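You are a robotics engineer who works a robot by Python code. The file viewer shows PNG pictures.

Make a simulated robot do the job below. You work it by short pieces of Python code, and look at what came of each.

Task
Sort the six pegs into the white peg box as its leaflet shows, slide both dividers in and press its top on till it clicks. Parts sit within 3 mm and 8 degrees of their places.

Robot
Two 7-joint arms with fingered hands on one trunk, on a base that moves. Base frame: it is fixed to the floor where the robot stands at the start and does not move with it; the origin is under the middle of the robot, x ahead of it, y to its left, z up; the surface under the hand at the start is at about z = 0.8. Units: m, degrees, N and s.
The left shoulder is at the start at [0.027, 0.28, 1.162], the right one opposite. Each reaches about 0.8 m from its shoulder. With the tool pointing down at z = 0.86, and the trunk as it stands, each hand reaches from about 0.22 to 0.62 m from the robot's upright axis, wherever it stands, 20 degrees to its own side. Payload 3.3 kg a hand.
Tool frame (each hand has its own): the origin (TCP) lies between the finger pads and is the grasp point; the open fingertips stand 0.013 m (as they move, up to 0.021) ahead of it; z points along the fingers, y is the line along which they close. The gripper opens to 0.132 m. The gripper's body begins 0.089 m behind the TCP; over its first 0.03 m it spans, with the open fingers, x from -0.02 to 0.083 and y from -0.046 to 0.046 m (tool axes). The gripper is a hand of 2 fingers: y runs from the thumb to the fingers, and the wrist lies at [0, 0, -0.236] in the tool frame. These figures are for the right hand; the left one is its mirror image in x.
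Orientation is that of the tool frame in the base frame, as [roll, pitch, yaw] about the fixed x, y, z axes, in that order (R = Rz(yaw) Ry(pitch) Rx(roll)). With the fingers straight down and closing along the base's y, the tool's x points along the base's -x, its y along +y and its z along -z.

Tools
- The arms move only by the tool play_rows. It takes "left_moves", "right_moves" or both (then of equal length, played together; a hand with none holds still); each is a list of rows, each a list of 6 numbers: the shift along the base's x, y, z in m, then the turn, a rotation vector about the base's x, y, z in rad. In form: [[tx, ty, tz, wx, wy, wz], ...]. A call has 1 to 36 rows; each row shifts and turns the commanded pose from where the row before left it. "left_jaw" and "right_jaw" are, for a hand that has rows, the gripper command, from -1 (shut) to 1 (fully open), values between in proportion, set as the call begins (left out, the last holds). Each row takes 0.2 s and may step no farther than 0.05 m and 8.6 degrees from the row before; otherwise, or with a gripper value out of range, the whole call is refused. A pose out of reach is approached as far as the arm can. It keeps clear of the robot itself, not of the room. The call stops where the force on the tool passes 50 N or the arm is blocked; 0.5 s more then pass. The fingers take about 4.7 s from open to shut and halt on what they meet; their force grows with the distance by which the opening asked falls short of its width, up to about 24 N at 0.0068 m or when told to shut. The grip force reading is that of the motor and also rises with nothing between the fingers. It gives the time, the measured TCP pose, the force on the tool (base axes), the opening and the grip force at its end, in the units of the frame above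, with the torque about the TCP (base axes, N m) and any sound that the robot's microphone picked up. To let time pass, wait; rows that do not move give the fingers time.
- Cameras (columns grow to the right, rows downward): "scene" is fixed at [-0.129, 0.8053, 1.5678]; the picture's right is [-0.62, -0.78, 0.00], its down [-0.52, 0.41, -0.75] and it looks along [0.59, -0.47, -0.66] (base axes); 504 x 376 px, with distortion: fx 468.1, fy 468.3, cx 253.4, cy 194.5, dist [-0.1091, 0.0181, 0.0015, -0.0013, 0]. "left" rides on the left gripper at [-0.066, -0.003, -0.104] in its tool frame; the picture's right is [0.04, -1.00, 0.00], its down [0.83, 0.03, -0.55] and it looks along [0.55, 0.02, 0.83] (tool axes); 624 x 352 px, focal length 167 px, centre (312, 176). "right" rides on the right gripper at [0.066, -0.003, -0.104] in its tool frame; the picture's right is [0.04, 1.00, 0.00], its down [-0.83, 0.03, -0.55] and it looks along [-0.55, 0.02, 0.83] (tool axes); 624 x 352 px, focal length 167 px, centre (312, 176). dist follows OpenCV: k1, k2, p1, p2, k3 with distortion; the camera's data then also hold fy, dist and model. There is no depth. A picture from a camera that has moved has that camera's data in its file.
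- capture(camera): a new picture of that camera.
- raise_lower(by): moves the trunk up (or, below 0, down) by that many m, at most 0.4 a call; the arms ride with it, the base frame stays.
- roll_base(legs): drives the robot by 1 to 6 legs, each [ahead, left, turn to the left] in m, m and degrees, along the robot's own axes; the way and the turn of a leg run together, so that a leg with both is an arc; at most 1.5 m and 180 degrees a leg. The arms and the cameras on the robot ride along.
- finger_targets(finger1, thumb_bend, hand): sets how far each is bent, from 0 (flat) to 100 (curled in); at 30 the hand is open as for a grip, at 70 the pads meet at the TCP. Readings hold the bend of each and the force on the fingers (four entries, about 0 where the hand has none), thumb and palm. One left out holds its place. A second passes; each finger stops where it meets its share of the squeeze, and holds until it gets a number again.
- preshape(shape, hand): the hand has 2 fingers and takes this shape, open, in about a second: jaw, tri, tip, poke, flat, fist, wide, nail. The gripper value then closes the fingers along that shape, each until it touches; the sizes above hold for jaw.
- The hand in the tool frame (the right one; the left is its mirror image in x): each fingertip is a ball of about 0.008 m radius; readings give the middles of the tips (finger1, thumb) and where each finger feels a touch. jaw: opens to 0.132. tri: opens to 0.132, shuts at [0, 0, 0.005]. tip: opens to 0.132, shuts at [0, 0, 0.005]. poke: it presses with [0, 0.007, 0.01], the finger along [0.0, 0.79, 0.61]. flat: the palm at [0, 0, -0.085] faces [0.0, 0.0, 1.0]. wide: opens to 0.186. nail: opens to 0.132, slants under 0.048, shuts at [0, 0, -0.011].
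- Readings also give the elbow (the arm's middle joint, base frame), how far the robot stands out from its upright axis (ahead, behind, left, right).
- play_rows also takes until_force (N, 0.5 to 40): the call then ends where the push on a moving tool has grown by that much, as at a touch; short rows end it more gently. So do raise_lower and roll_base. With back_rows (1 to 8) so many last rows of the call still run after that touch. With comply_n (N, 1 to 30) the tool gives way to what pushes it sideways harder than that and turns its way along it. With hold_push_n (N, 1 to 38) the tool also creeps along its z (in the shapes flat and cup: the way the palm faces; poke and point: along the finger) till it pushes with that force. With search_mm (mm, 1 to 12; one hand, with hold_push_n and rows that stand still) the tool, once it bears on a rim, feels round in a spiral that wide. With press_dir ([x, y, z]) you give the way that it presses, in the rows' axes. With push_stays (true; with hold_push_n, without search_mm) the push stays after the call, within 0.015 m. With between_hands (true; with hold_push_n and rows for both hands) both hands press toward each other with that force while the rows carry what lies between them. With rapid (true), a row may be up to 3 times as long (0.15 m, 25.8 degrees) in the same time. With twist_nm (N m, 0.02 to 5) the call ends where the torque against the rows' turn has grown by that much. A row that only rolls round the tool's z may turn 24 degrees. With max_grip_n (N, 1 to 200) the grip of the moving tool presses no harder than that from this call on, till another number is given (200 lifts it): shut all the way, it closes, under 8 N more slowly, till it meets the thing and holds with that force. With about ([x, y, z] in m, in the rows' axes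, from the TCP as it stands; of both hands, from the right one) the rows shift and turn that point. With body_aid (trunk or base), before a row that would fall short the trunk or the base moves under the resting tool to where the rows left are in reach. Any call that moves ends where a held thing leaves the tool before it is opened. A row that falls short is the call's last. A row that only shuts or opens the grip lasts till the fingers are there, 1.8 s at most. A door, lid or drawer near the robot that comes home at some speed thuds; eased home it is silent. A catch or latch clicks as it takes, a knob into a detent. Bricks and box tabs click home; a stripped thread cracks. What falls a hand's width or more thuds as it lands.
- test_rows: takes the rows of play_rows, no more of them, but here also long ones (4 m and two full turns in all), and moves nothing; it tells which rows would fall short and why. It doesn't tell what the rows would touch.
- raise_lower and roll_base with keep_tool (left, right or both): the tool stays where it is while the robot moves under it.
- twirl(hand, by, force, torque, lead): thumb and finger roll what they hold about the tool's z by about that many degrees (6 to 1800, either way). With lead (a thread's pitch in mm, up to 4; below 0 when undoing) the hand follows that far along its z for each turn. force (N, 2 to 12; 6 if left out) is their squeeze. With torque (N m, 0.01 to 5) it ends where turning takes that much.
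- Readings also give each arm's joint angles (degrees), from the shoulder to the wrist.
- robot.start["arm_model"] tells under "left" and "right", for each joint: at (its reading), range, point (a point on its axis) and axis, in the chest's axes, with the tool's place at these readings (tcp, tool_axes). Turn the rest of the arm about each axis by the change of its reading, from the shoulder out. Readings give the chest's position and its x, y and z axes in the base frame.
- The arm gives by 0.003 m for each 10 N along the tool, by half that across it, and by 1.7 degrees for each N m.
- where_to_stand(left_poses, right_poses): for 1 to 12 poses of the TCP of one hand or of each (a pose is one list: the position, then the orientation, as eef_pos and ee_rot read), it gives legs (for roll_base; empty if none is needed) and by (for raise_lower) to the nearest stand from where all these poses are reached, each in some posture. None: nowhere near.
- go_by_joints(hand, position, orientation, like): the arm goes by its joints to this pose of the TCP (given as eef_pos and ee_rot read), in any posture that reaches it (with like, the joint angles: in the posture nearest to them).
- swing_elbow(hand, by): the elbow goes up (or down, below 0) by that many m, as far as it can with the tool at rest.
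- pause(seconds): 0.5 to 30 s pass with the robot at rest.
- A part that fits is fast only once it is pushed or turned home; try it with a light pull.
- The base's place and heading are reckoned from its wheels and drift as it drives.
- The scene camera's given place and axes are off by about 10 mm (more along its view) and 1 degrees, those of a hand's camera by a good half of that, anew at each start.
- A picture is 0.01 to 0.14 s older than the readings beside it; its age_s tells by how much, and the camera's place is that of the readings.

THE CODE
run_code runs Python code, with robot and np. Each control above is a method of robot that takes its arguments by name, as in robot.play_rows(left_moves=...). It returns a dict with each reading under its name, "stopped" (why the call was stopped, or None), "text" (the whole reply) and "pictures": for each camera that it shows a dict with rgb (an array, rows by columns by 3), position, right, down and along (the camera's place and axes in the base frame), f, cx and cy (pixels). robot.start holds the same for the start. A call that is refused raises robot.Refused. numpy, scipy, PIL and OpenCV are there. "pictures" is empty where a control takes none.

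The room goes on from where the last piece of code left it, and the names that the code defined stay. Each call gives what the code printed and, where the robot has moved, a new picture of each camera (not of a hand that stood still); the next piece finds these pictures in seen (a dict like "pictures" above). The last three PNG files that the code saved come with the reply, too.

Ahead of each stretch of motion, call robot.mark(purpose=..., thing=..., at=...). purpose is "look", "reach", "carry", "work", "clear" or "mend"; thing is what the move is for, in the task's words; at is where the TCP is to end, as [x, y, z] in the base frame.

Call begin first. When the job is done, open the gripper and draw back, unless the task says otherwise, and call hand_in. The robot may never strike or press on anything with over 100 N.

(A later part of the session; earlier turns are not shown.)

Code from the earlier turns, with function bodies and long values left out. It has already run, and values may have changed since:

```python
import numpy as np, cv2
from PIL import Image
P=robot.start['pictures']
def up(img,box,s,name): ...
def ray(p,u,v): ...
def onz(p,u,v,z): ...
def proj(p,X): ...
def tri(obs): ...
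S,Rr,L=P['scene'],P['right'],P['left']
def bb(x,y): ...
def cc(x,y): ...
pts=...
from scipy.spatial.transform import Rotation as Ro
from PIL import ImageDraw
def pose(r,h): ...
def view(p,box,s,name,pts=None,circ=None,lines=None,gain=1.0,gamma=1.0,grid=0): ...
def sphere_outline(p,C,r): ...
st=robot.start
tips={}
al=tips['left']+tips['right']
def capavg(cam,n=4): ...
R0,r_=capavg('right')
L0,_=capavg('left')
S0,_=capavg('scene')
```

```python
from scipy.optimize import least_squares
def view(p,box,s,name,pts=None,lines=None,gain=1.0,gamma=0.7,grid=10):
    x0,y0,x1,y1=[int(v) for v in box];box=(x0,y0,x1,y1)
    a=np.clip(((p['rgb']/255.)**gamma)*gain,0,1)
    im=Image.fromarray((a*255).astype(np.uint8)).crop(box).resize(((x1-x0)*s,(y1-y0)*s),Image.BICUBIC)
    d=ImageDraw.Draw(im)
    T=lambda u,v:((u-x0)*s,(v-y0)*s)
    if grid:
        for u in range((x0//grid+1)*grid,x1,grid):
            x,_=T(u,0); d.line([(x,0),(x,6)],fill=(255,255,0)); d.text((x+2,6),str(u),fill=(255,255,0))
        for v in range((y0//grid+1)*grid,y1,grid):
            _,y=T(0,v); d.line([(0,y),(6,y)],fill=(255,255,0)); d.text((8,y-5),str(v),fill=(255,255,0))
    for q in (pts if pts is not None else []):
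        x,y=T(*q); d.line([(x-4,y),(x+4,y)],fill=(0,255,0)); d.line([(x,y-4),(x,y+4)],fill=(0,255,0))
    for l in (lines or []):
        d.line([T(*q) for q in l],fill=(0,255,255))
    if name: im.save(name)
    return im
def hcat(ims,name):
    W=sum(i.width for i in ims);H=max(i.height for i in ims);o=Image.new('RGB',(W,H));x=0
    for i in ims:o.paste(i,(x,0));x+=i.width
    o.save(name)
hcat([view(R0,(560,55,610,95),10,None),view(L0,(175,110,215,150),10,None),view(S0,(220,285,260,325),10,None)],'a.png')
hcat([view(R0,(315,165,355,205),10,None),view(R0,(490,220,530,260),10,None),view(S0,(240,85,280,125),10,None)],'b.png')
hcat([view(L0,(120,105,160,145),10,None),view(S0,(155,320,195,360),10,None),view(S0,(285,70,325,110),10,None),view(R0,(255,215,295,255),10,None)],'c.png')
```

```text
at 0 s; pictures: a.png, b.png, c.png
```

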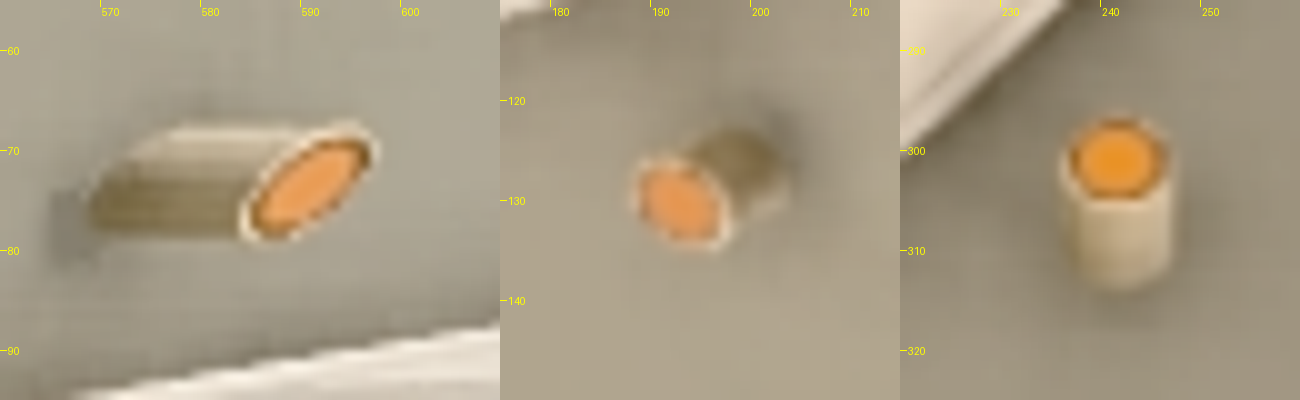

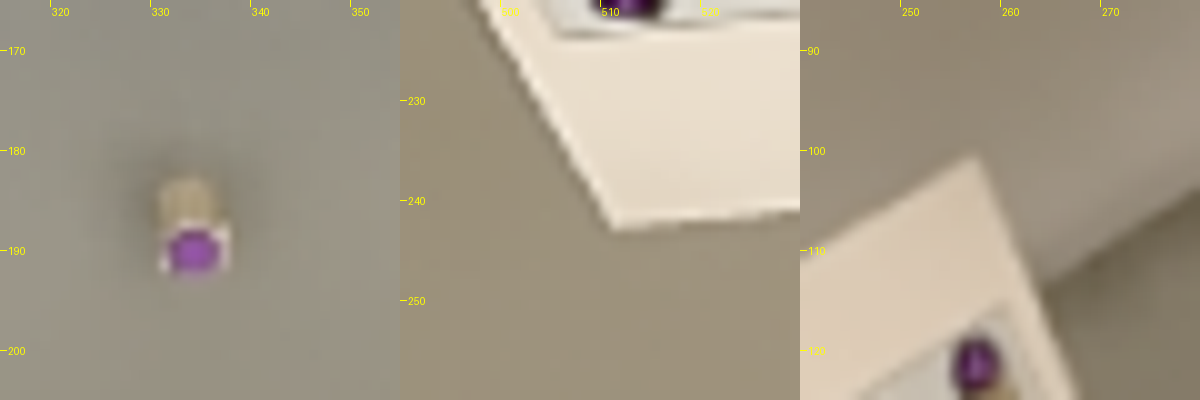

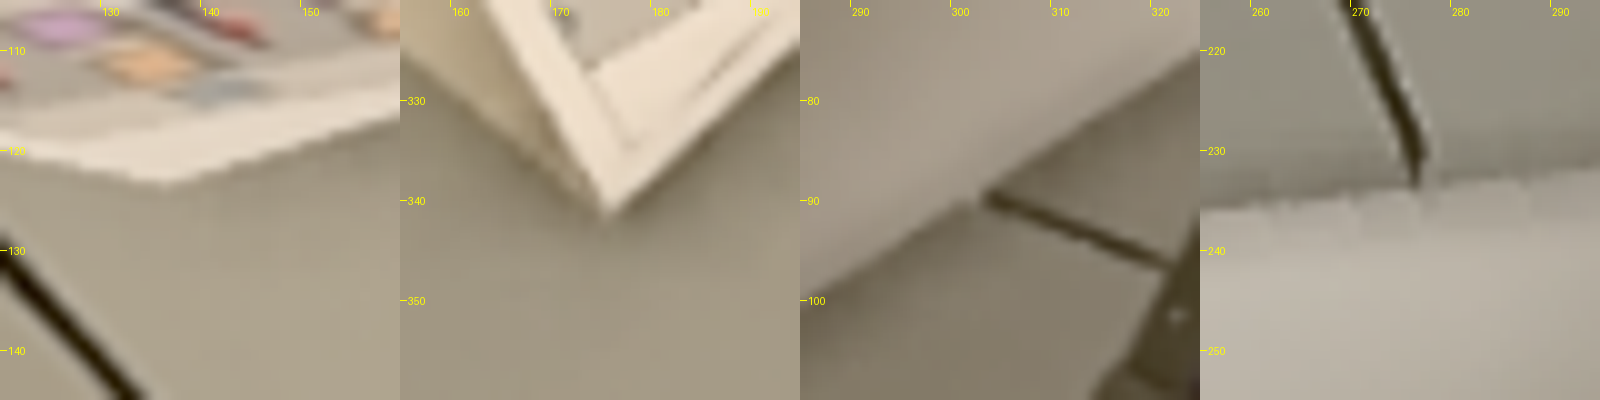

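```python
V={'R0':('right',R0),'L0':('left',L0),'S0':('scene',S0)}
OBS=[]
def add(vn,x0,y0,s,d,sig=0.4):
    for k,(x,y) in d.items(): OBS.append((vn,k,x0+x/s,y0+y/s,sig))
add('R0',310,35,8,dict(p_sq=(416,128),p_hex=(133,753),o_sq=(426,864),o_hex=(674,836),screw=(281,440),FR=(745,386),BR=(726,598),BL=(1334,487),FL=(1404,260),lBR=(1008,657)))
add('R0',310,35,8,dict(d1f=(366,331),d1b=(373,529),d2f=(205,363),d2b=(218,556)),0.6)
add('L0',278,5,8,dict(p_sq=(1034,1004),p_hex=(1495,284),o_sq=(1089,107),o_hex=(702,198),screw=(1136,716),BL=(82,790),BR=(725,605),FR=(736,838),FL=(147,987),lBR=(249,529)))
add('L0',278,5,8,dict(d1b=(1102,632),d1f=(1087,836),d2b=(1287,585),d2f=(1258,792)),0.6)
add('S0',290,150,10,dict(p_sq=(1193,512),p_hex=(836,108),o_sq=(489,189),o_hex=(305,330),BL=(195,806),BR=(573,442),FR=(772,538),FL=(403,925),lBR=(160,700)))
add('S0',290,150,10,dict(d1b=(868,348),d1f=(1048,424),d2b=(950,264),d2f=(1127,341)),0.6)
add('R0',0,0,1,dict(o_rd=(590.9,73.6),p_rd=(334.5,190.2),lTR=(511.3,243),gapB=(276.6,233.6)))
add('L0',0,0,1,dict(o_rd=(193,130.3),lBL=(136.3,123.6)))
add('S0',0,0,1,dict(o_rd=(241.7,300.9),lTR=(257.6,100.4),lBL=(176,341.5),gapB=(303,89.6)))
def corr(p,c):
    M=np.array([p['right'],p['down'],p['along']]).T
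    U,_,Vt=np.linalg.svd(M);M=U@Vt
    M2=M@Ro.from_rotvec(c[3:6]).as_matrix()
    q=dict(p);q['position']=np.array(p['position'])+M@c[:3];q['right'],q['down'],q['along']=M2.T
    if len(c)>6:
        q['f']=p['f']*(1+c[6])
        if 'fy' in p:q['fy']=p['fy']*(1+c[6])
        if p.get('dist') is None:q['dist']=np.array([c[7],0,0,0,0])
    return q
def BA0(fsig=1e-5,ksig=1e-5,usetips=True):
    names=sorted({o[1] for o in OBS});X0=[]
    for n in names:
        ob=[(V[o[0]][1],o[2],o[3]) for o in OBS if o[1]==n]
        X0.append(tri(ob)[0] if len(ob)>1 else onz(*ob[0],0.82))
    cams=['left','right','scene']
    def un(x): return {c:x[8*i:8*i+8] for i,c in enumerate(cams)},dict(zip(names,x[24:].reshape(-1,3)))
    def f(x):
        C,X=un(x);r=[]
        Q={k:corr(p,C[c]) for k,(c,p) in V.items()}
        for vn,k,u,v,sg in OBS:r+=list((proj(Q[vn],X[k])[0]-[u,v])/sg)
        for c in cams:
            s=1 if c=='scene' else 0.6
            r+=list(C[c][:3]/(np.array([0.007,0.007,0.014])*s))+list(C[c][3:6]/(0.012*s))+[C[c][6]/fsig,C[c][7]/ksig]
        for g in (['p_sq','p_hex','o_sq','o_hex','o_rd','p_rd'],['FL','FR','BL','BR'],['d1f','d1b','d2f','d2b'],['lBR','lBL']):
            z=np.array([X[k][2] for k in g]);r+=list((z-z.mean())/0.0003)
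        if usetips:
            for vn,T,uv in [('R0',tips['right'][0],(403.5,175)),('R0',tips['right'][1],(223.5,169)),('L0',tips['left'][0],(215,180)),('L0',tips['left'][1],(401.7,172)),('S0',tips['left'][0],(311.7,140)),('S0',tips['left'][1],(366.3,114)),('S0',tips['right'][1],(443,51))]:
                r+=list((proj(Q[vn],T)[0]-uv)/(2.0 if vn!='S0' else 1.0))
        return np.array(r)
    s=least_squares(f,np.r_[np.zeros(24),np.ravel(X0)],x_scale=0.01)
    return un(s.x)+(s,)
for a in [dict(usetips=False),dict(),dict(fsig=0.03,ksig=0.03)]:
    C,X,s=BA0(**a);print(a,2*s.cost,len(s.fun)-len(s.x))
    for c in C:print(c,C[c][:3]*1000,np.degrees(C[c][3:6]),C[c][6:])
    print({k:np.round(v,4).tolist() for k,v in X.items()})
    print(np.round(s.fun[-14:],1))
```

```text
{'usetips': False} 25.15795919038692 61
left [ 0.8234 -2.9668 -6.0299] [0.1884 0.4874 0.0693] [-0.  0.]
right [  1.0986  -1.3616 -10.2768] [ 0.4646 -0.1343  0.0311] [-0.  0.]
scene [1.2438 3.0334 3.1293] [ 0.4476  0.2604 -0.1846] [0. 0.]
{'BL': [0.3605, 0.2542, 0.8363], 'BR': [0.3957, 0.0954, 0.8362], 'FL': [0.3082, 0.2422, 0.8362], 'FR': [0.3423, 0.0838, 0.8362], 'd1b': [0.3847, -0.0058, 0.8216], 'd1f': [0.3354, -0.0169, 0.8217], 'd2b': [0.3936, -0.0495, 0.8216], 'd2f': [0.3446, -0.0599, 0.8217], 'gapB': [0.9008, -0.2352, 0.796], 'lBL': [0.3248, 0.621, 0.8033], 'lBR': [0.4152, 0.2091, 0.8031], 'lTR': [0.562, 0.2415, 1.0651], 'o_hex': [0.472, 0.1085, 0.8268], 'o_rd': [0.3097, 0.4797, 0.8268], 'o_sq': [0.484, 0.0294, 0.8269], 'p_hex': [0.4514, -0.0703, 0.8269], 'p_rd': [0.6436, -0.0285, 0.8268], 'p_sq': [0.2905, -0.0132, 0.8268], 'screw': [0.363, -0.0322, 0.8029]}
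[ 0.1 -0.  -0.1 -0.  -0.2 -0.2  0.4  0.   0.1 -0.   0.  -0.1 -0.3  0.3]
{} 28.685058877429146 75
left [ 3.0696 -4.9169 -6.9756] [0.1025 0.388  0.2301] [-0.  0.]
right [  0.1347  -1.0317 -10.4802] [ 0.4216 -0.3     0.1553] [0. 0.]
scene [1.838  1.3567 6.595 ] [0.502  0.2969 0.0326] [0. 0.]
{'BL': [0.3622, 0.2519, 0.837], 'BR': [0.3969, 0.0934, 0.8368], 'FL': [0.31, 0.2402, 0.8368], 'FR': [0.3435, 0.082, 0.8368], 'd1b': [0.3856, -0.0076, 0.8221], 'd1f': [0.3363, -0.0185, 0.8222], 'd2b': [0.3943, -0.0513, 0.8221], 'd2f': [0.3454, -0.0615, 0.8221], 'gapB': [0.9007, -0.2386, 0.797], 'lBL': [0.3279, 0.6181, 0.804], 'lBR': [0.4167, 0.2068, 0.8039], 'lTR': [0.5628, 0.2383, 1.0658], 'o_hex': [0.4731, 0.1063, 0.8274], 'o_rd': [0.3124, 0.4771, 0.8274], 'o_sq': [0.4848, 0.0272, 0.8275], 'p_hex': [0.4519, -0.0722, 0.8274], 'p_rd': [0.6443, -0.0311, 0.8274], 'p_sq': [0.2914, -0.0146, 0.8274], 'screw': [0.3638, -0.0339, 0.8035]}
[ 0.4 -0.3 -0.2  0.2  0.  -0.6  0.4  0.1 -0.2 -0.3  0.1 -0.2  0.4  0.8]
{'fsig': 0.03, 'ksig': 0.03} 27.038660955828206 75
left [ 3.1083 -4.9264 -6.7146] [0.0835 0.3583 0.25  ] [-0.0008  0.0012]
right [ -0.6895  -0.8826 -11.337 ] [ 0.4967 -0.046   0.1999] [0.0042 0.0028]
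scene [0.9138 0.4029 3.8051] [0.4744 0.38   0.0531] [0.0057 0.    ]
{'BL': [0.3622, 0.2519, 0.8379], 'BR': [0.3966, 0.0938, 0.8377], 'FL': [0.3101, 0.2402, 0.8377], 'FR': [0.3434, 0.0824, 0.8377], 'd1b': [0.3853, -0.0069, 0.8229], 'd1f': [0.3362, -0.0178, 0.823], 'd2b': [0.394, -0.0504, 0.8229], 'd2f': [0.3453, -0.0606, 0.8229], 'gapB': [0.896, -0.2352, 0.7985], 'lBL': [0.3281, 0.617, 0.805], 'lBR': [0.4164, 0.2069, 0.8049], 'lTR': [0.5623, 0.238, 1.0659], 'o_hex': [0.4726, 0.1067, 0.8282], 'o_rd': [0.3128, 0.4763, 0.8281], 'o_sq': [0.4842, 0.0279, 0.8282], 'p_hex': [0.4513, -0.0711, 0.8282], 'p_rd': [0.6429, -0.03, 0.8282], 'p_sq': [0.2915, -0.014, 0.8281], 'screw': [0.3636, -0.0331, 0.8044]}
[ 0.4 -0.3 -0.1  0.3  0.  -0.6  0.5  0.  -0.3 -0.1  0.1 -0.2  0.6  0.6]
at 0 s; pictures: none, as the robot has not moved
```

```python
C,X,s=BA0()
Q={k:corr(p,C[c]) for k,(c,p) in V.items()}
def rect(p,O,ex,ey,w,h,res):
    xs=np.arange(w)*res;ys=np.arange(h)*res
    G=O+xs[None,:,None]*ex+ys[:,None,None]*ey
    uv=proj(p,G.reshape(-1,3)).reshape(h,w,2).astype(np.float32)-0.5
    a=cv2.remap(p['rgb'].astype(np.float32),uv[...,0],uv[...,1],cv2.INTER_CUBIC)
    return Image.fromarray((np.clip(a/255,0,1)**0.8*255).astype(np.uint8))
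lTL=X['lTR']+X['lBL']-X['lBR'];print(lTL)
ex=X['lBR']-X['lBL'];W=np.linalg.norm(ex);ex/=W;ey=X['lBR']-X['lTR'];H=np.linalg.norm(ey);ey/=H;print(W,H)
for k,n in [('S0','a.png'),('R0','b.png'),('L0','c.png')]:
    rect(Q[k],lTL,ex,ey,int(W/0.0003),int(H/0.0003),0.0003).save(n)
```

```text
[0.474  0.6496 1.066 ]
0.420785837800437 0.3015687288015269
at 0 s; pictures: a.png, b.png, c.png
```

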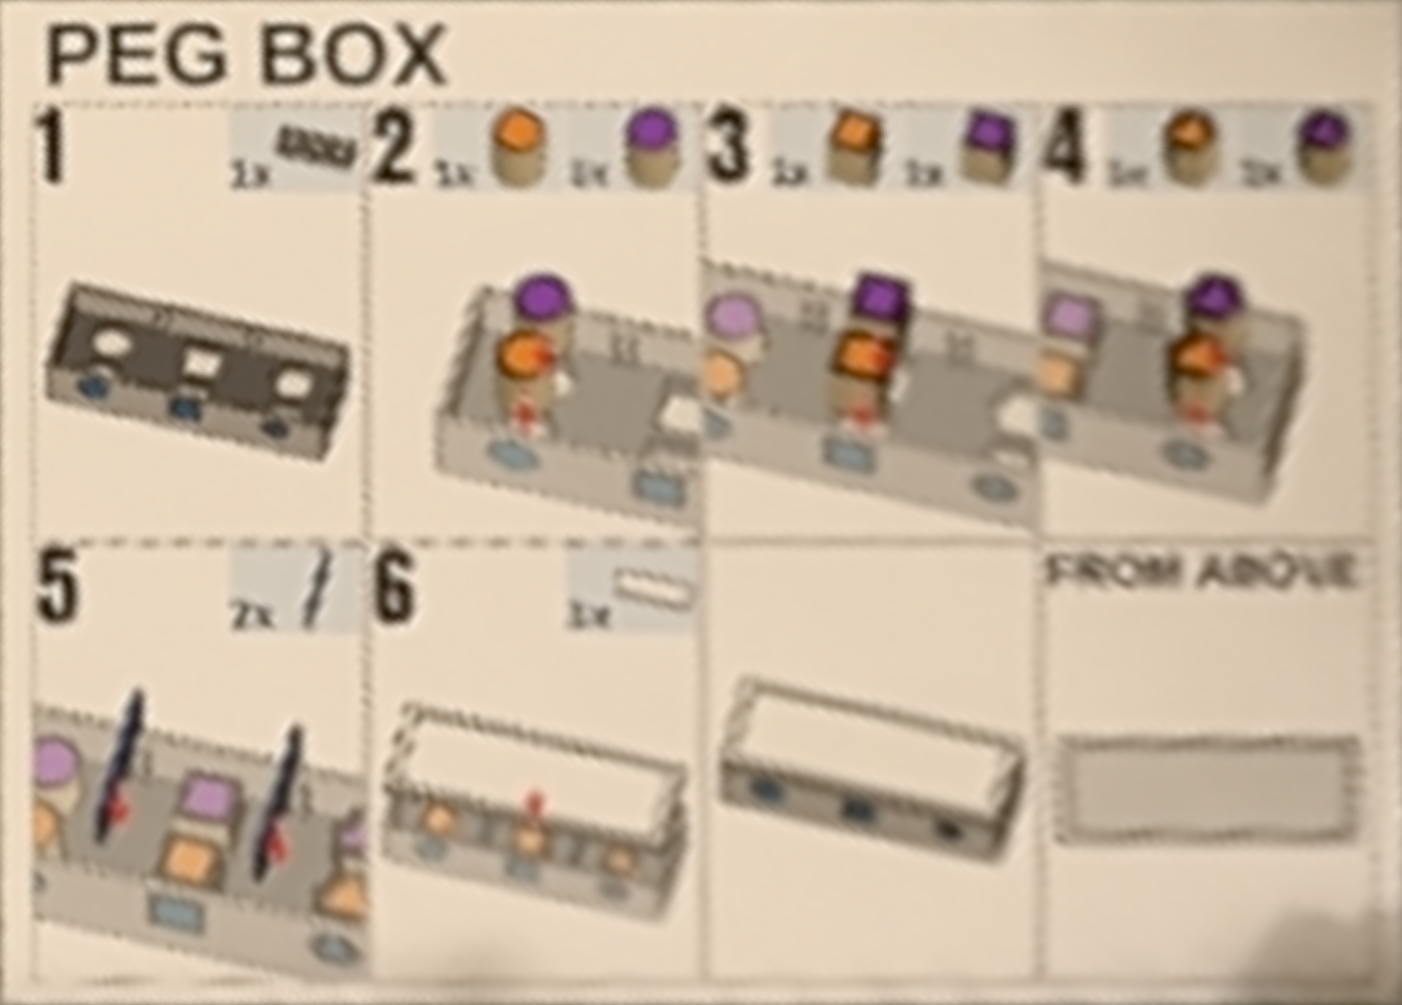

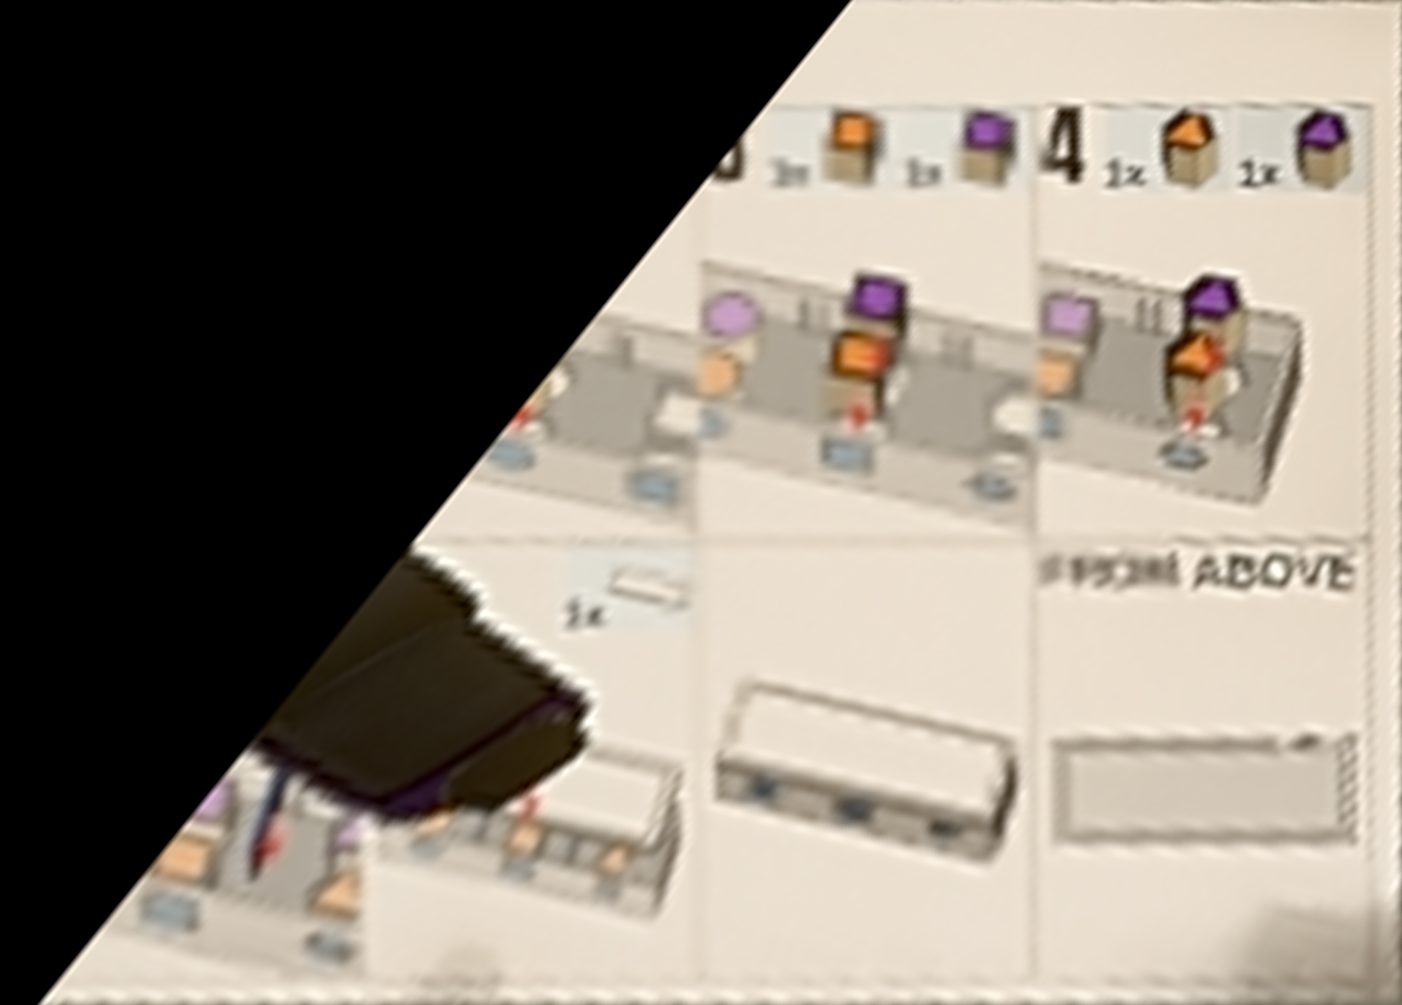

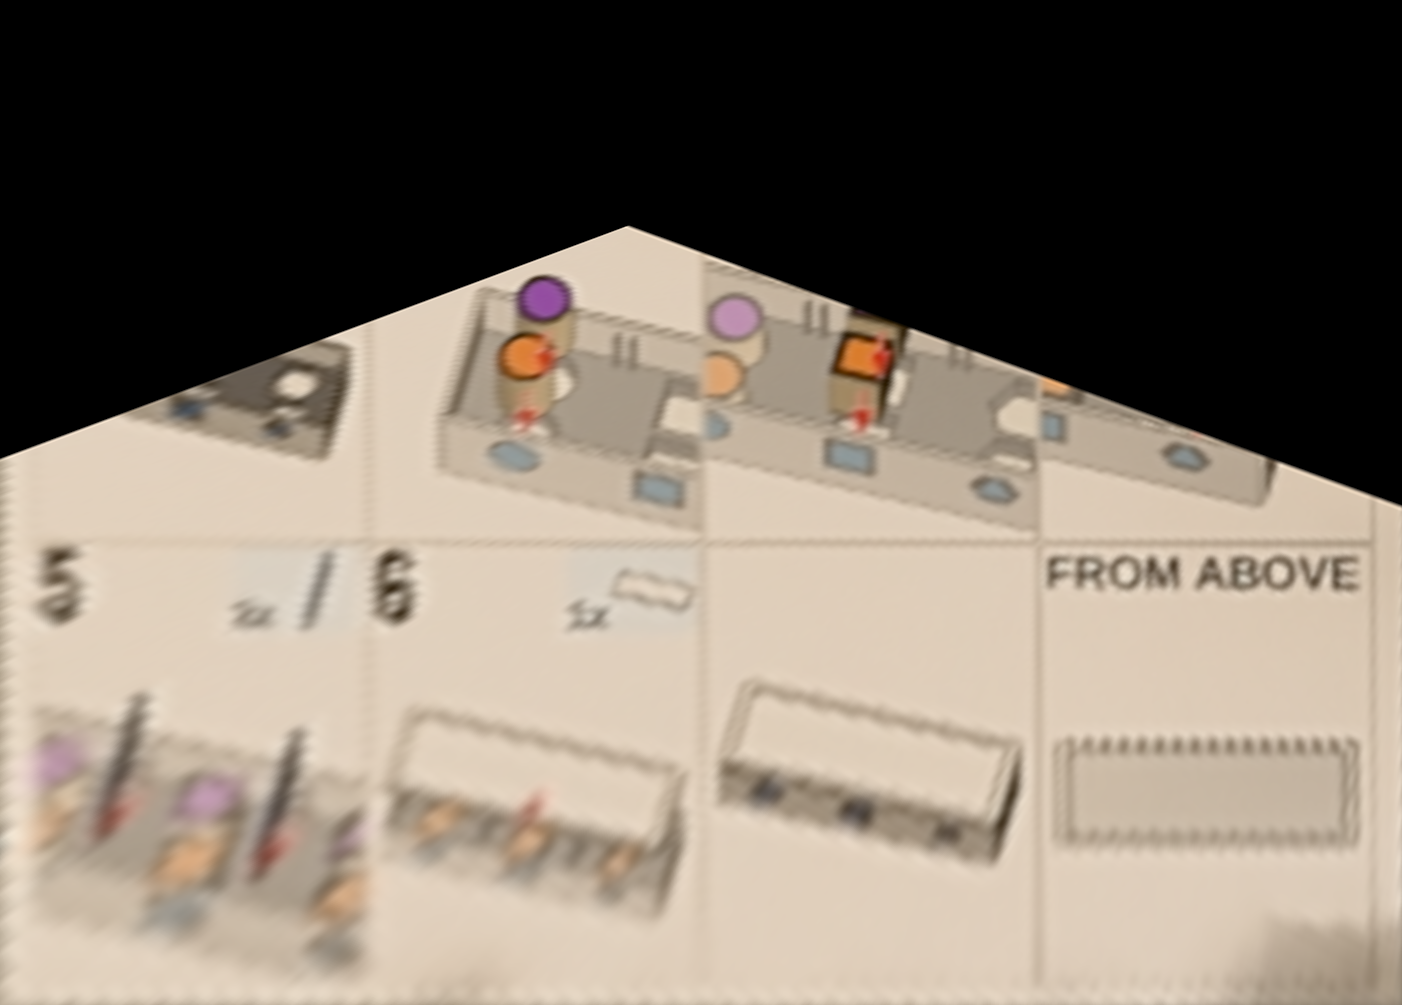

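```python
Bc=np.mean([X[k] for k in ['FL','FR','BL','BR']],0)
es=(X['FL']+X['BL']-X['FR']-X['BR']);es[2]=0;es/=np.linalg.norm(es);ed=np.array([es[1],-es[0],0]);ez=np.array([0,0,1.])
print(Bc,es,np.degrees(np.arctan2(ed[1],ed[0])))
def top(p,c,z,ws,wd,res=0.00015,grid=0.01,es_=None,gamma=0.7):
    e_s=es if es_ is None else es_;e_d=np.array([e_s[1],-e_s[0],0])
    O=np.array([c[0],c[1],z])+e_s*ws+e_d*wd
    im=rect(p,O,-e_s,-e_d,int(2*ws/res),int(2*wd/res),res)
    d=ImageDraw.Draw(im)
    if grid:
      for i in range(-int(ws/grid),int(ws/grid)+1):
        for j in range(-int(wd/grid),int(wd/grid)+1):
            x=(ws-i*grid)/res;y=(wd-j*grid)/res;k=5 if i==0 and j==0 else 2
            d.line([(x-k,y),(x+k,y)],fill=(0,255,0));d.line([(x,y-k),(x,y+k)],fill=(0,255,0))
    return im
def vcat(ims,name):
    W=max(i.width for i in ims);H=sum(i.height for i in ims);o=Image.new('RGB',(W,H));y=0
    for i in ims:o.paste(i,(0,y));y+=i.height
    o.save(name)
vcat([top(Q[k],Bc,0.814,0.1,0.035) for k in ['L0','R0','S0']],'a.png')
top(Q['S0'],np.array([0.63,0.62]),0.812,0.12,0.07,0.0002).save('b.png')
for k in X: print(k,np.round([(X[k]-Bc)@ed,(X[k]-Bc)@es],4))
```

```text
[0.3532 0.1669 0.8368] [-0.2103  0.9776  0.    ] 12.139334608004528
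BL [0.0268 0.0812]
BR [ 0.0273 -0.081 ]
FL [-0.0268  0.0808]
FR [-0.0273 -0.081 ]
d1b [-0.005  -0.1774]
d1f [-0.0555 -0.1777]
d2b [-0.0056 -0.2219]
d2f [-0.0556 -0.2216]
gapB [ 0.4501 -0.5116]
lBL [0.0702 0.4464]
lBR [0.0705 0.0256]
lTR [0.2199 0.0257]
o_hex [ 0.1045 -0.0845]
o_rd [0.0253 0.3118]
o_sq [ 0.0994 -0.1642]
p_hex [ 0.0463 -0.2545]
p_rd [ 0.243  -0.2548]
p_sq [-0.0985 -0.1645]
screw [-0.0318 -0.1986]
at 0 s; pictures: a.png, b.png
```

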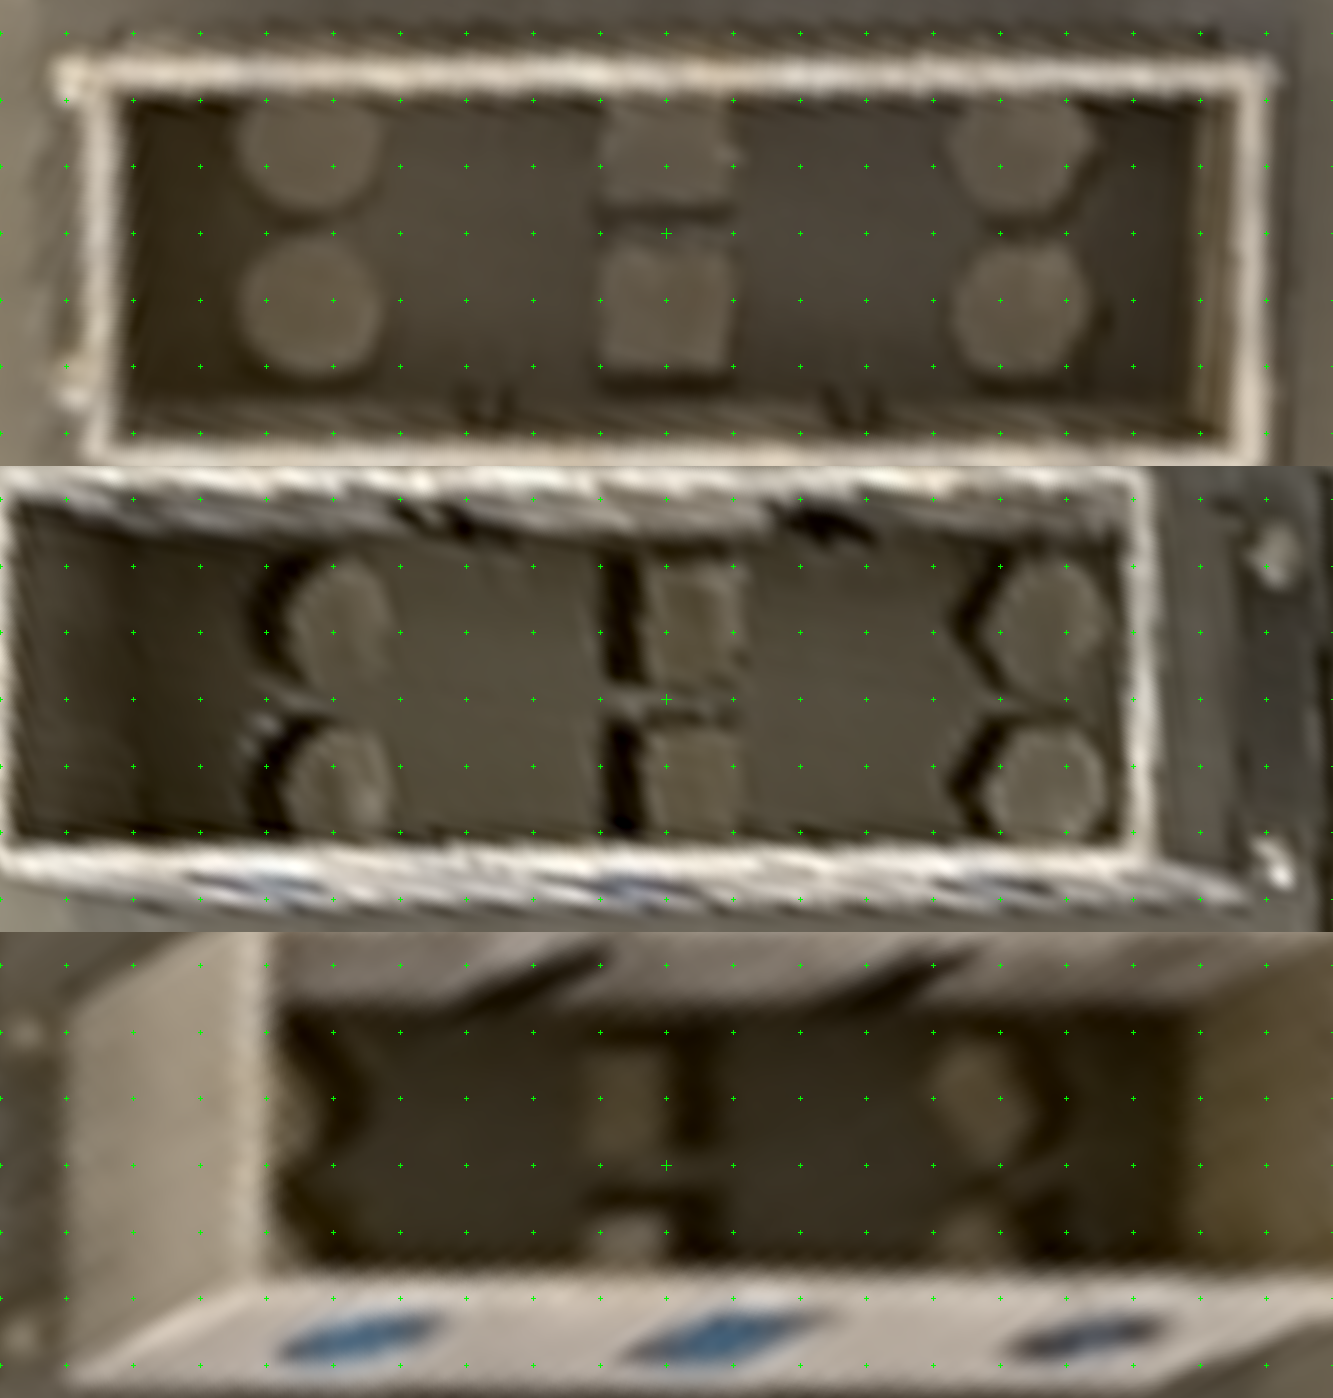

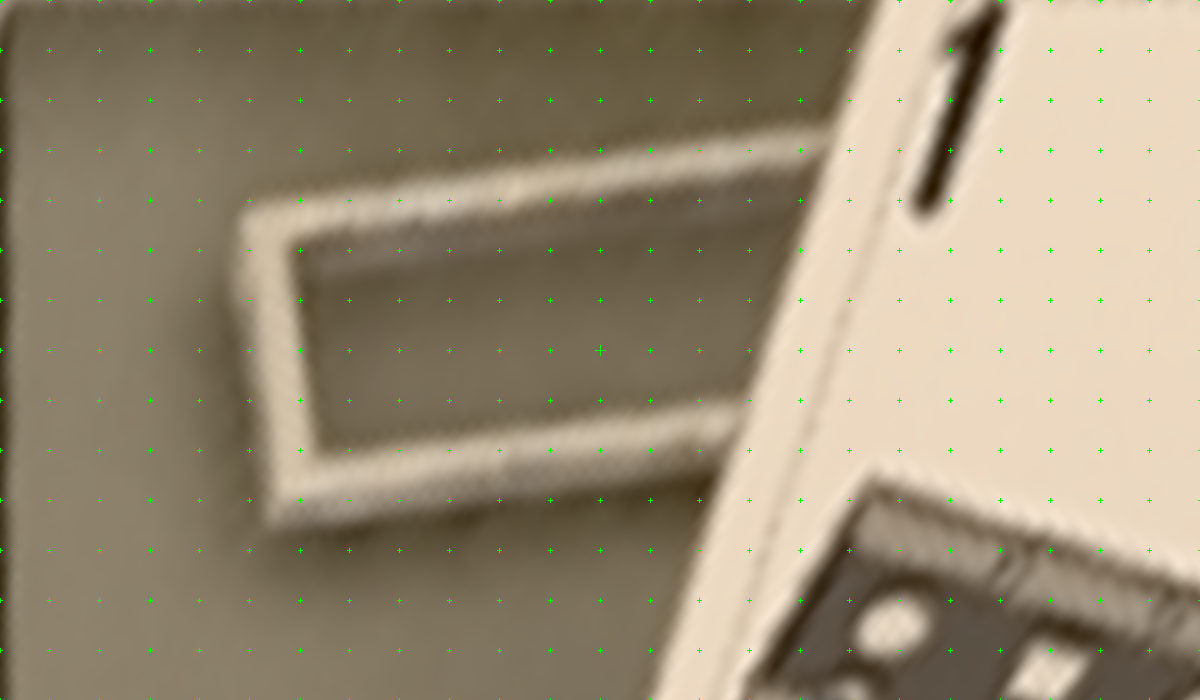

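```python
YB=np.degrees(np.arctan2(ed[1],ed[0]))
def B(d,s,z): return np.array([Bc[0],Bc[1],0])+ed*d+es*s+ez*z
def PZ(p,yaw): return [float(p[0]),float(p[1]),float(p[2]),180.0,0.0,float((180+yaw+180)%360-180)]
holes=[PZ(B(d,s,0.84),YB) for d in(-0.012,0.012) for s in (0.0535,-0.0535)]
pg=lambda k:PZ([X[k][0],X[k][1],0.828],YB)
def wts(**k):
    r=robot.where_to_stand(**k);print(r['text'])
wts(right_poses=[pg('p_rd')])
wts(right_poses=[pg('p_rd')]+holes)
wts(right_poses=[pg(k) for k in ['p_rd','p_sq','p_hex','o_hex','o_sq','screw']]+holes)
wts(right_poses=[pg(k) for k in ['p_rd','p_sq','p_hex','o_hex','o_sq','screw']]+holes,left_poses=[pg('o_rd'),holes[0]])
wts(right_poses=[pg(k) for k in ['p_rd','p_sq','p_hex','o_hex','o_sq','screw','o_rd']]+holes)
wts(left_poses=[pg(k) for k in ['p_sq','p_hex','o_hex','o_sq','screw','o_rd']]+holes)
wts(left_poses=[pg(k) for k in ['p_rd','p_sq','p_hex','o_hex','o_sq','screw','o_rd']]+holes)
wts(left_poses=[PZ([0.641,0.608,0.812],20)])
wts(right_poses=[PZ([0.641,0.608,0.812],20)])
view(S0,(340,200,504,376),6,'a.png',gamma=0.5);view(L0,(280,140,624,352),4,'b.png',gamma=0.6);view(R0,(240,0,460,60),5,'c.png',gamma=0.5)
```

```text
legs: [[0.15, 0.0, 0.0], [0.0, 0.0, 15.0]]
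by: -0.1
legs: [[0.075, 0.075, 0.0], [0.0, 0.0, 30.0]]
by: 0.0
legs: [[0.0, 0.0, 60.0]]
by: 0.1
legs: None
by: None
legs: [[0.0, 0.3, 0.0], [0.0, 0.0, 30.0]]
by: 0.1
legs: [[0.0, -0.075, 0.0], [0.0, 0.0, -15.0]]
by: 0.0
legs: [[0.075, 0.0, 0.0], [0.0, 0.0, -60.0]]
by: 0.2
legs: [[0.075, 0.225, 0.0], [0.0, 0.0, -30.0]]
by: -0.1
legs: [[0.075, 0.225, 0.0], [0.0, 0.0, 90.0]]
by: -0.1
at 0 s; pictures: scene, a.png, b.png, c.png
```

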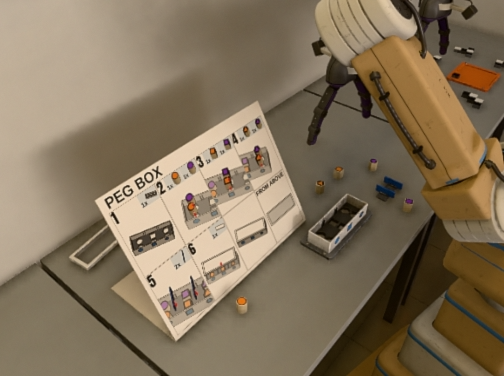

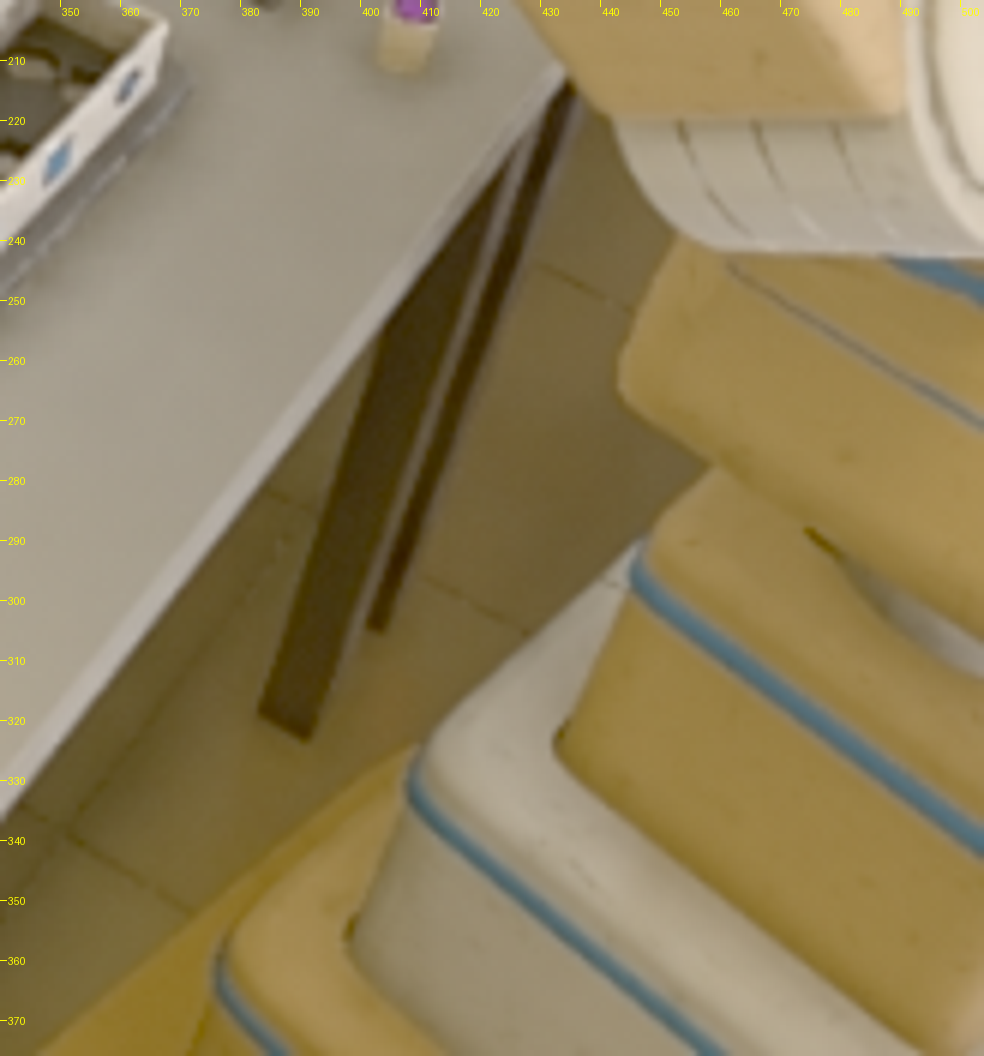

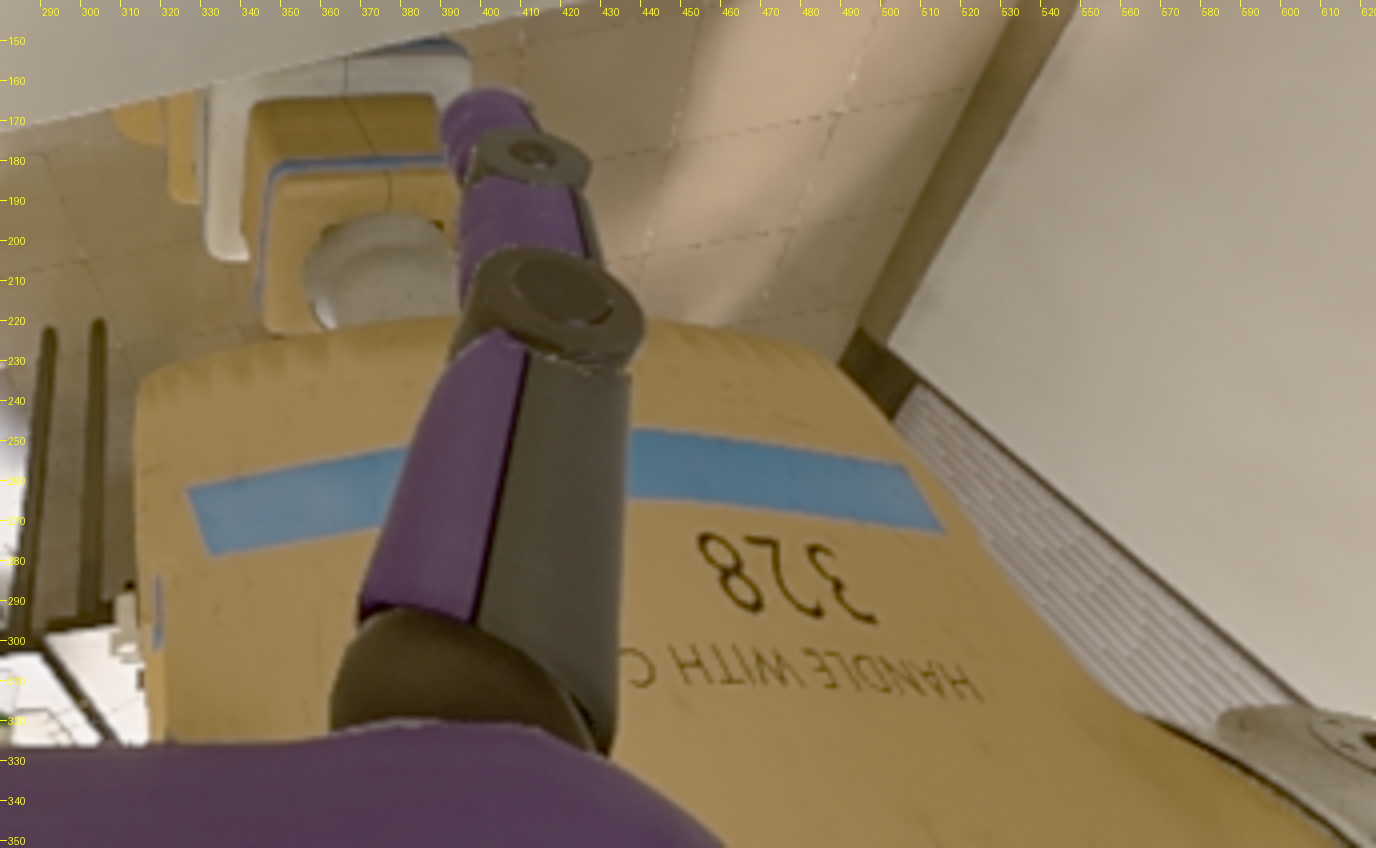

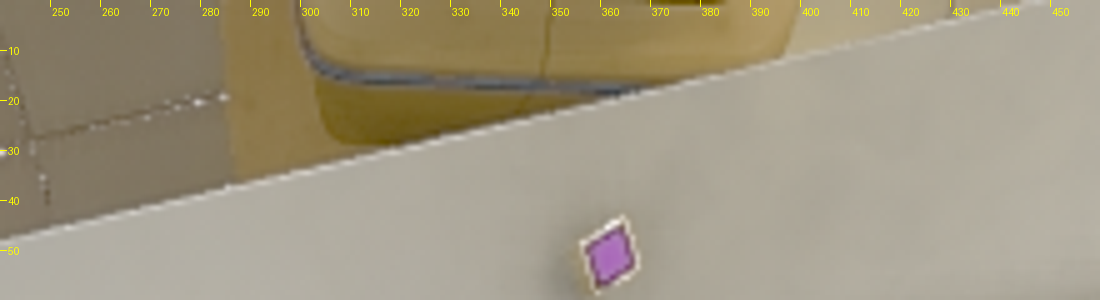

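```python
def DS(p): return np.round([(p-Bc)@ed,(p-Bc)@es,p[2]],4)
print('top seg corner',tri([(Q['S0'],445.5,295),(Q['L0'],347.5,181.5)]))
print('top seg bottom corner',tri([(Q['S0'],432.5,324),(Q['L0'],342,166)]))
print('chest lower corner',tri([(Q['S0'],443,263),(Q['L0'],316,233)]))
for z in (0.7,0.75,0.78,0.8,0.82): print(z,'white',onz(Q['S0'],408,330,z),onz(Q['L0'],397,155,z),onz(Q['L0'],332,204,z))
for z in (0.55,0.6,0.65,0.7): print(z,'yellow',onz(Q['S0'],376,361,z),onz(Q['R0'],303,14,z),onz(Q['L0'],323,190,z))
for z in (0.2,0.25,0.3,0.35): print(z,'base',onz(Q['S0'],408,324,z),onz(Q['S0'],348,374,z),onz(Q['R0'],286,30,z),onz(Q['L0'],309,170,z))
for uv in [(383,319),(391,323),(403,305)]: p=onz(Q['S0'],*uv,0);print('leg',p,DS(p))
for k,uv in [('S0',(433,210)),('S0',(310,372)),('R0',(200,57)),('L0',(178,196)),('R0',(400,11)),('S0',(43,262)),('S0',(166,374))]: p=onz(Q[k],*uv,0.8);print('edge',p,DS(p))
for uv in [(292,222),(304,220),(154,257),(235,232),(493,222)]: p=onz(Q['L0'],*uv,0);print('floor',p,DS(p))
print(DS(np.zeros(3)))
```

```text
top seg corner (array([0.0927, 0.0906, 0.7475]), [0.0033, 0.0033])
top seg bottom corner (array([0.0917, 0.0924, 0.6408]), [0.0029, 0.0029])
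chest lower corner (array([0.084 , 0.204 , 0.9431]), [0.0021, 0.0021])
0.7 white [0.1021 0.1894 0.7   ] [ 0.1632 -0.0763  0.7   ] [-0.0487  0.1364  0.7   ]
0.75 white [0.0888 0.2249 0.75  ] [ 0.1892 -0.0485  0.75  ] [-0.0018  0.1432  0.75  ]
0.78 white [0.0808 0.2462 0.78  ] [ 0.2048 -0.0318  0.78  ] [0.0264 0.1472 0.78  ]
0.8 white [0.0755 0.2604 0.8   ] [ 0.2152 -0.0207  0.8   ] [0.0452 0.1499 0.8   ]
0.82 white [0.0702 0.2746 0.82  ] [ 0.2256 -0.0096  0.82  ] [0.064  0.1526 0.82  ]
0.55 yellow [0.1369 0.2126 0.55  ] [ 0.1881 -0.147   0.55  ] [-0.0933  0.1635  0.55  ]
0.6 yellow [0.1238 0.2417 0.6   ] [ 0.1977 -0.1445  0.6   ] [-0.0537  0.1666  0.6   ]
0.65 yellow [0.1108 0.2708 0.65  ] [ 0.2073 -0.142   0.65  ] [-0.0141  0.1698  0.65  ]
0.7 yellow [0.0978 0.2999 0.7   ] [ 0.217  -0.1395  0.7   ] [0.0255 0.1729 0.7   ]
0.2 base [ 0.25   -0.1848  0.2   ] [0.2545 0.1123 0.2   ] [ 0.1792 -0.2449  0.2   ] [-0.1872  0.2394  0.2   ]
0.25 base [ 0.2362 -0.1486  0.25  ] [0.2405 0.1376 0.25  ] [ 0.186  -0.2385  0.25  ] [-0.1567  0.2377  0.25  ]
0.3 base [ 0.2224 -0.1124  0.3   ] [0.2265 0.1629 0.3   ] [ 0.1929 -0.2322  0.3   ] [-0.1263  0.2359  0.3   ]
0.35 base [ 0.2085 -0.0762  0.35  ] [0.2125 0.1882 0.35  ] [ 0.1997 -0.2258  0.35  ] [-0.0958  0.2342  0.35  ]
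leg [ 0.3847 -0.2705  0.    ] [-0.0611 -0.4342  0.    ]
leg [ 0.352  -0.2806  0.    ] [-0.0952 -0.4373  0.    ]
leg [ 0.3763 -0.3874  0.    ] [-0.0939 -0.5467  0.    ]
edge [ 0.249  -0.0655  0.8   ] [-0.1507 -0.2053  0.8   ]
edge [0.1318 0.465  0.8   ] [-0.1537  0.3379  0.8   ]
edge [ 0.3126 -0.3577  0.8   ] [-0.1499 -0.5044  0.8   ]
edge [0.1024 0.6315 0.8   ] [-0.1475  0.5069  0.8   ]
edge [0.2253 0.0526 0.8   ] [-0.149  -0.0849  0.8   ]
edge [0.6764 0.7454 0.8   ] [0.4377 0.4976 0.8   ]
edge [0.2855 0.6654 0.8   ] [0.0387 0.5016 0.8   ]
floor [-0.9415  0.4565  0.    ] [-1.2048  0.5554  0.    ]
floor [-0.9174  0.3284  0.    ] [-1.2082  0.425   0.    ]
floor [-1.491   2.2404  0.    ] [-1.3669  2.4149  0.    ]
floor [-1.0701  1.0987  0.    ] [-1.1955  1.2103  0.    ]
floor [-1.0512 -1.6931  0.    ] [-1.7641 -1.523   0.    ]
[-0.3804 -0.0889  0.    ]
at 0 s; pictures: none, as the robot has not moved
```

```python
ims=[]
for cam in ['R0','L0']:
    row=[top(Q[cam],X[k],X[k][2],0.02,0.02,0.000125) for k in ['o_rd','o_sq','p_sq','o_hex','p_hex']]
    hcat(row,'t.png');ims.append(Image.open('t.png').copy())
import os;os.remove('t.png')
vcat(ims,'a.png')
r=robot.test_rows(left_moves=[[-0.04,0.27,-0.2,0,0,0.2],[0,0,-0.07,0,0,0],[0,0,0.06,0,0,0],[0.017,-0.26,0,0,0,0],[0,0,-0.06,0,0,0]])
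print(r)
r=robot.test_rows(right_moves=[[0.25,0.08,-0.25,0,0,0.2],[0,0,-0.05,0,0,0]])
print(r)
```

```text
{'stopped': None, 'text': 'every row is in reach\nleft fingertips at the last pose, as now bent (base frame): [[0.313, 0.291, 0.825], [0.343, 0.145, 0.825]]', 'every row is in reach': '', 'left fingertips at the last pose, as now bent (base frame)': [[0.313, 0.291, 0.825], [0.343, 0.145, 0.825]], 'pictures': {}}
{'stopped': None, 'text': "right hand would fall short: row 1, 2 (row 1: the arm would meet the robot's body; short by 0.261 m and 8.0 degrees; no clear posture reaches the last pose from here; it does with the base 0.2 m ahead and 0.0 to the left; with body_aid the robot looks for a place from which the rows are in reach)\nright fingertips at the last pose, as now bent (base frame): [[0.628, 0.043, 0.829], [0.658, -0.103, 0.829]]", 'right hand would fall short': "row 1, 2 (row 1: the arm would meet the robot's body; short by 0.261 m and 8.0 degrees; no clear posture reaches the last pose from here; it does with the base 0.2 m ahead and 0.0 to the left; with body_aid the robot looks for a place from which the rows are in reach)", 'right fingertips at the last pose, as now bent (base frame)': [[0.628, 0.043, 0.829], [0.658, -0.103, 0.829]], 'pictures': {}}
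at 0 s; pictures: scene, a.png
```

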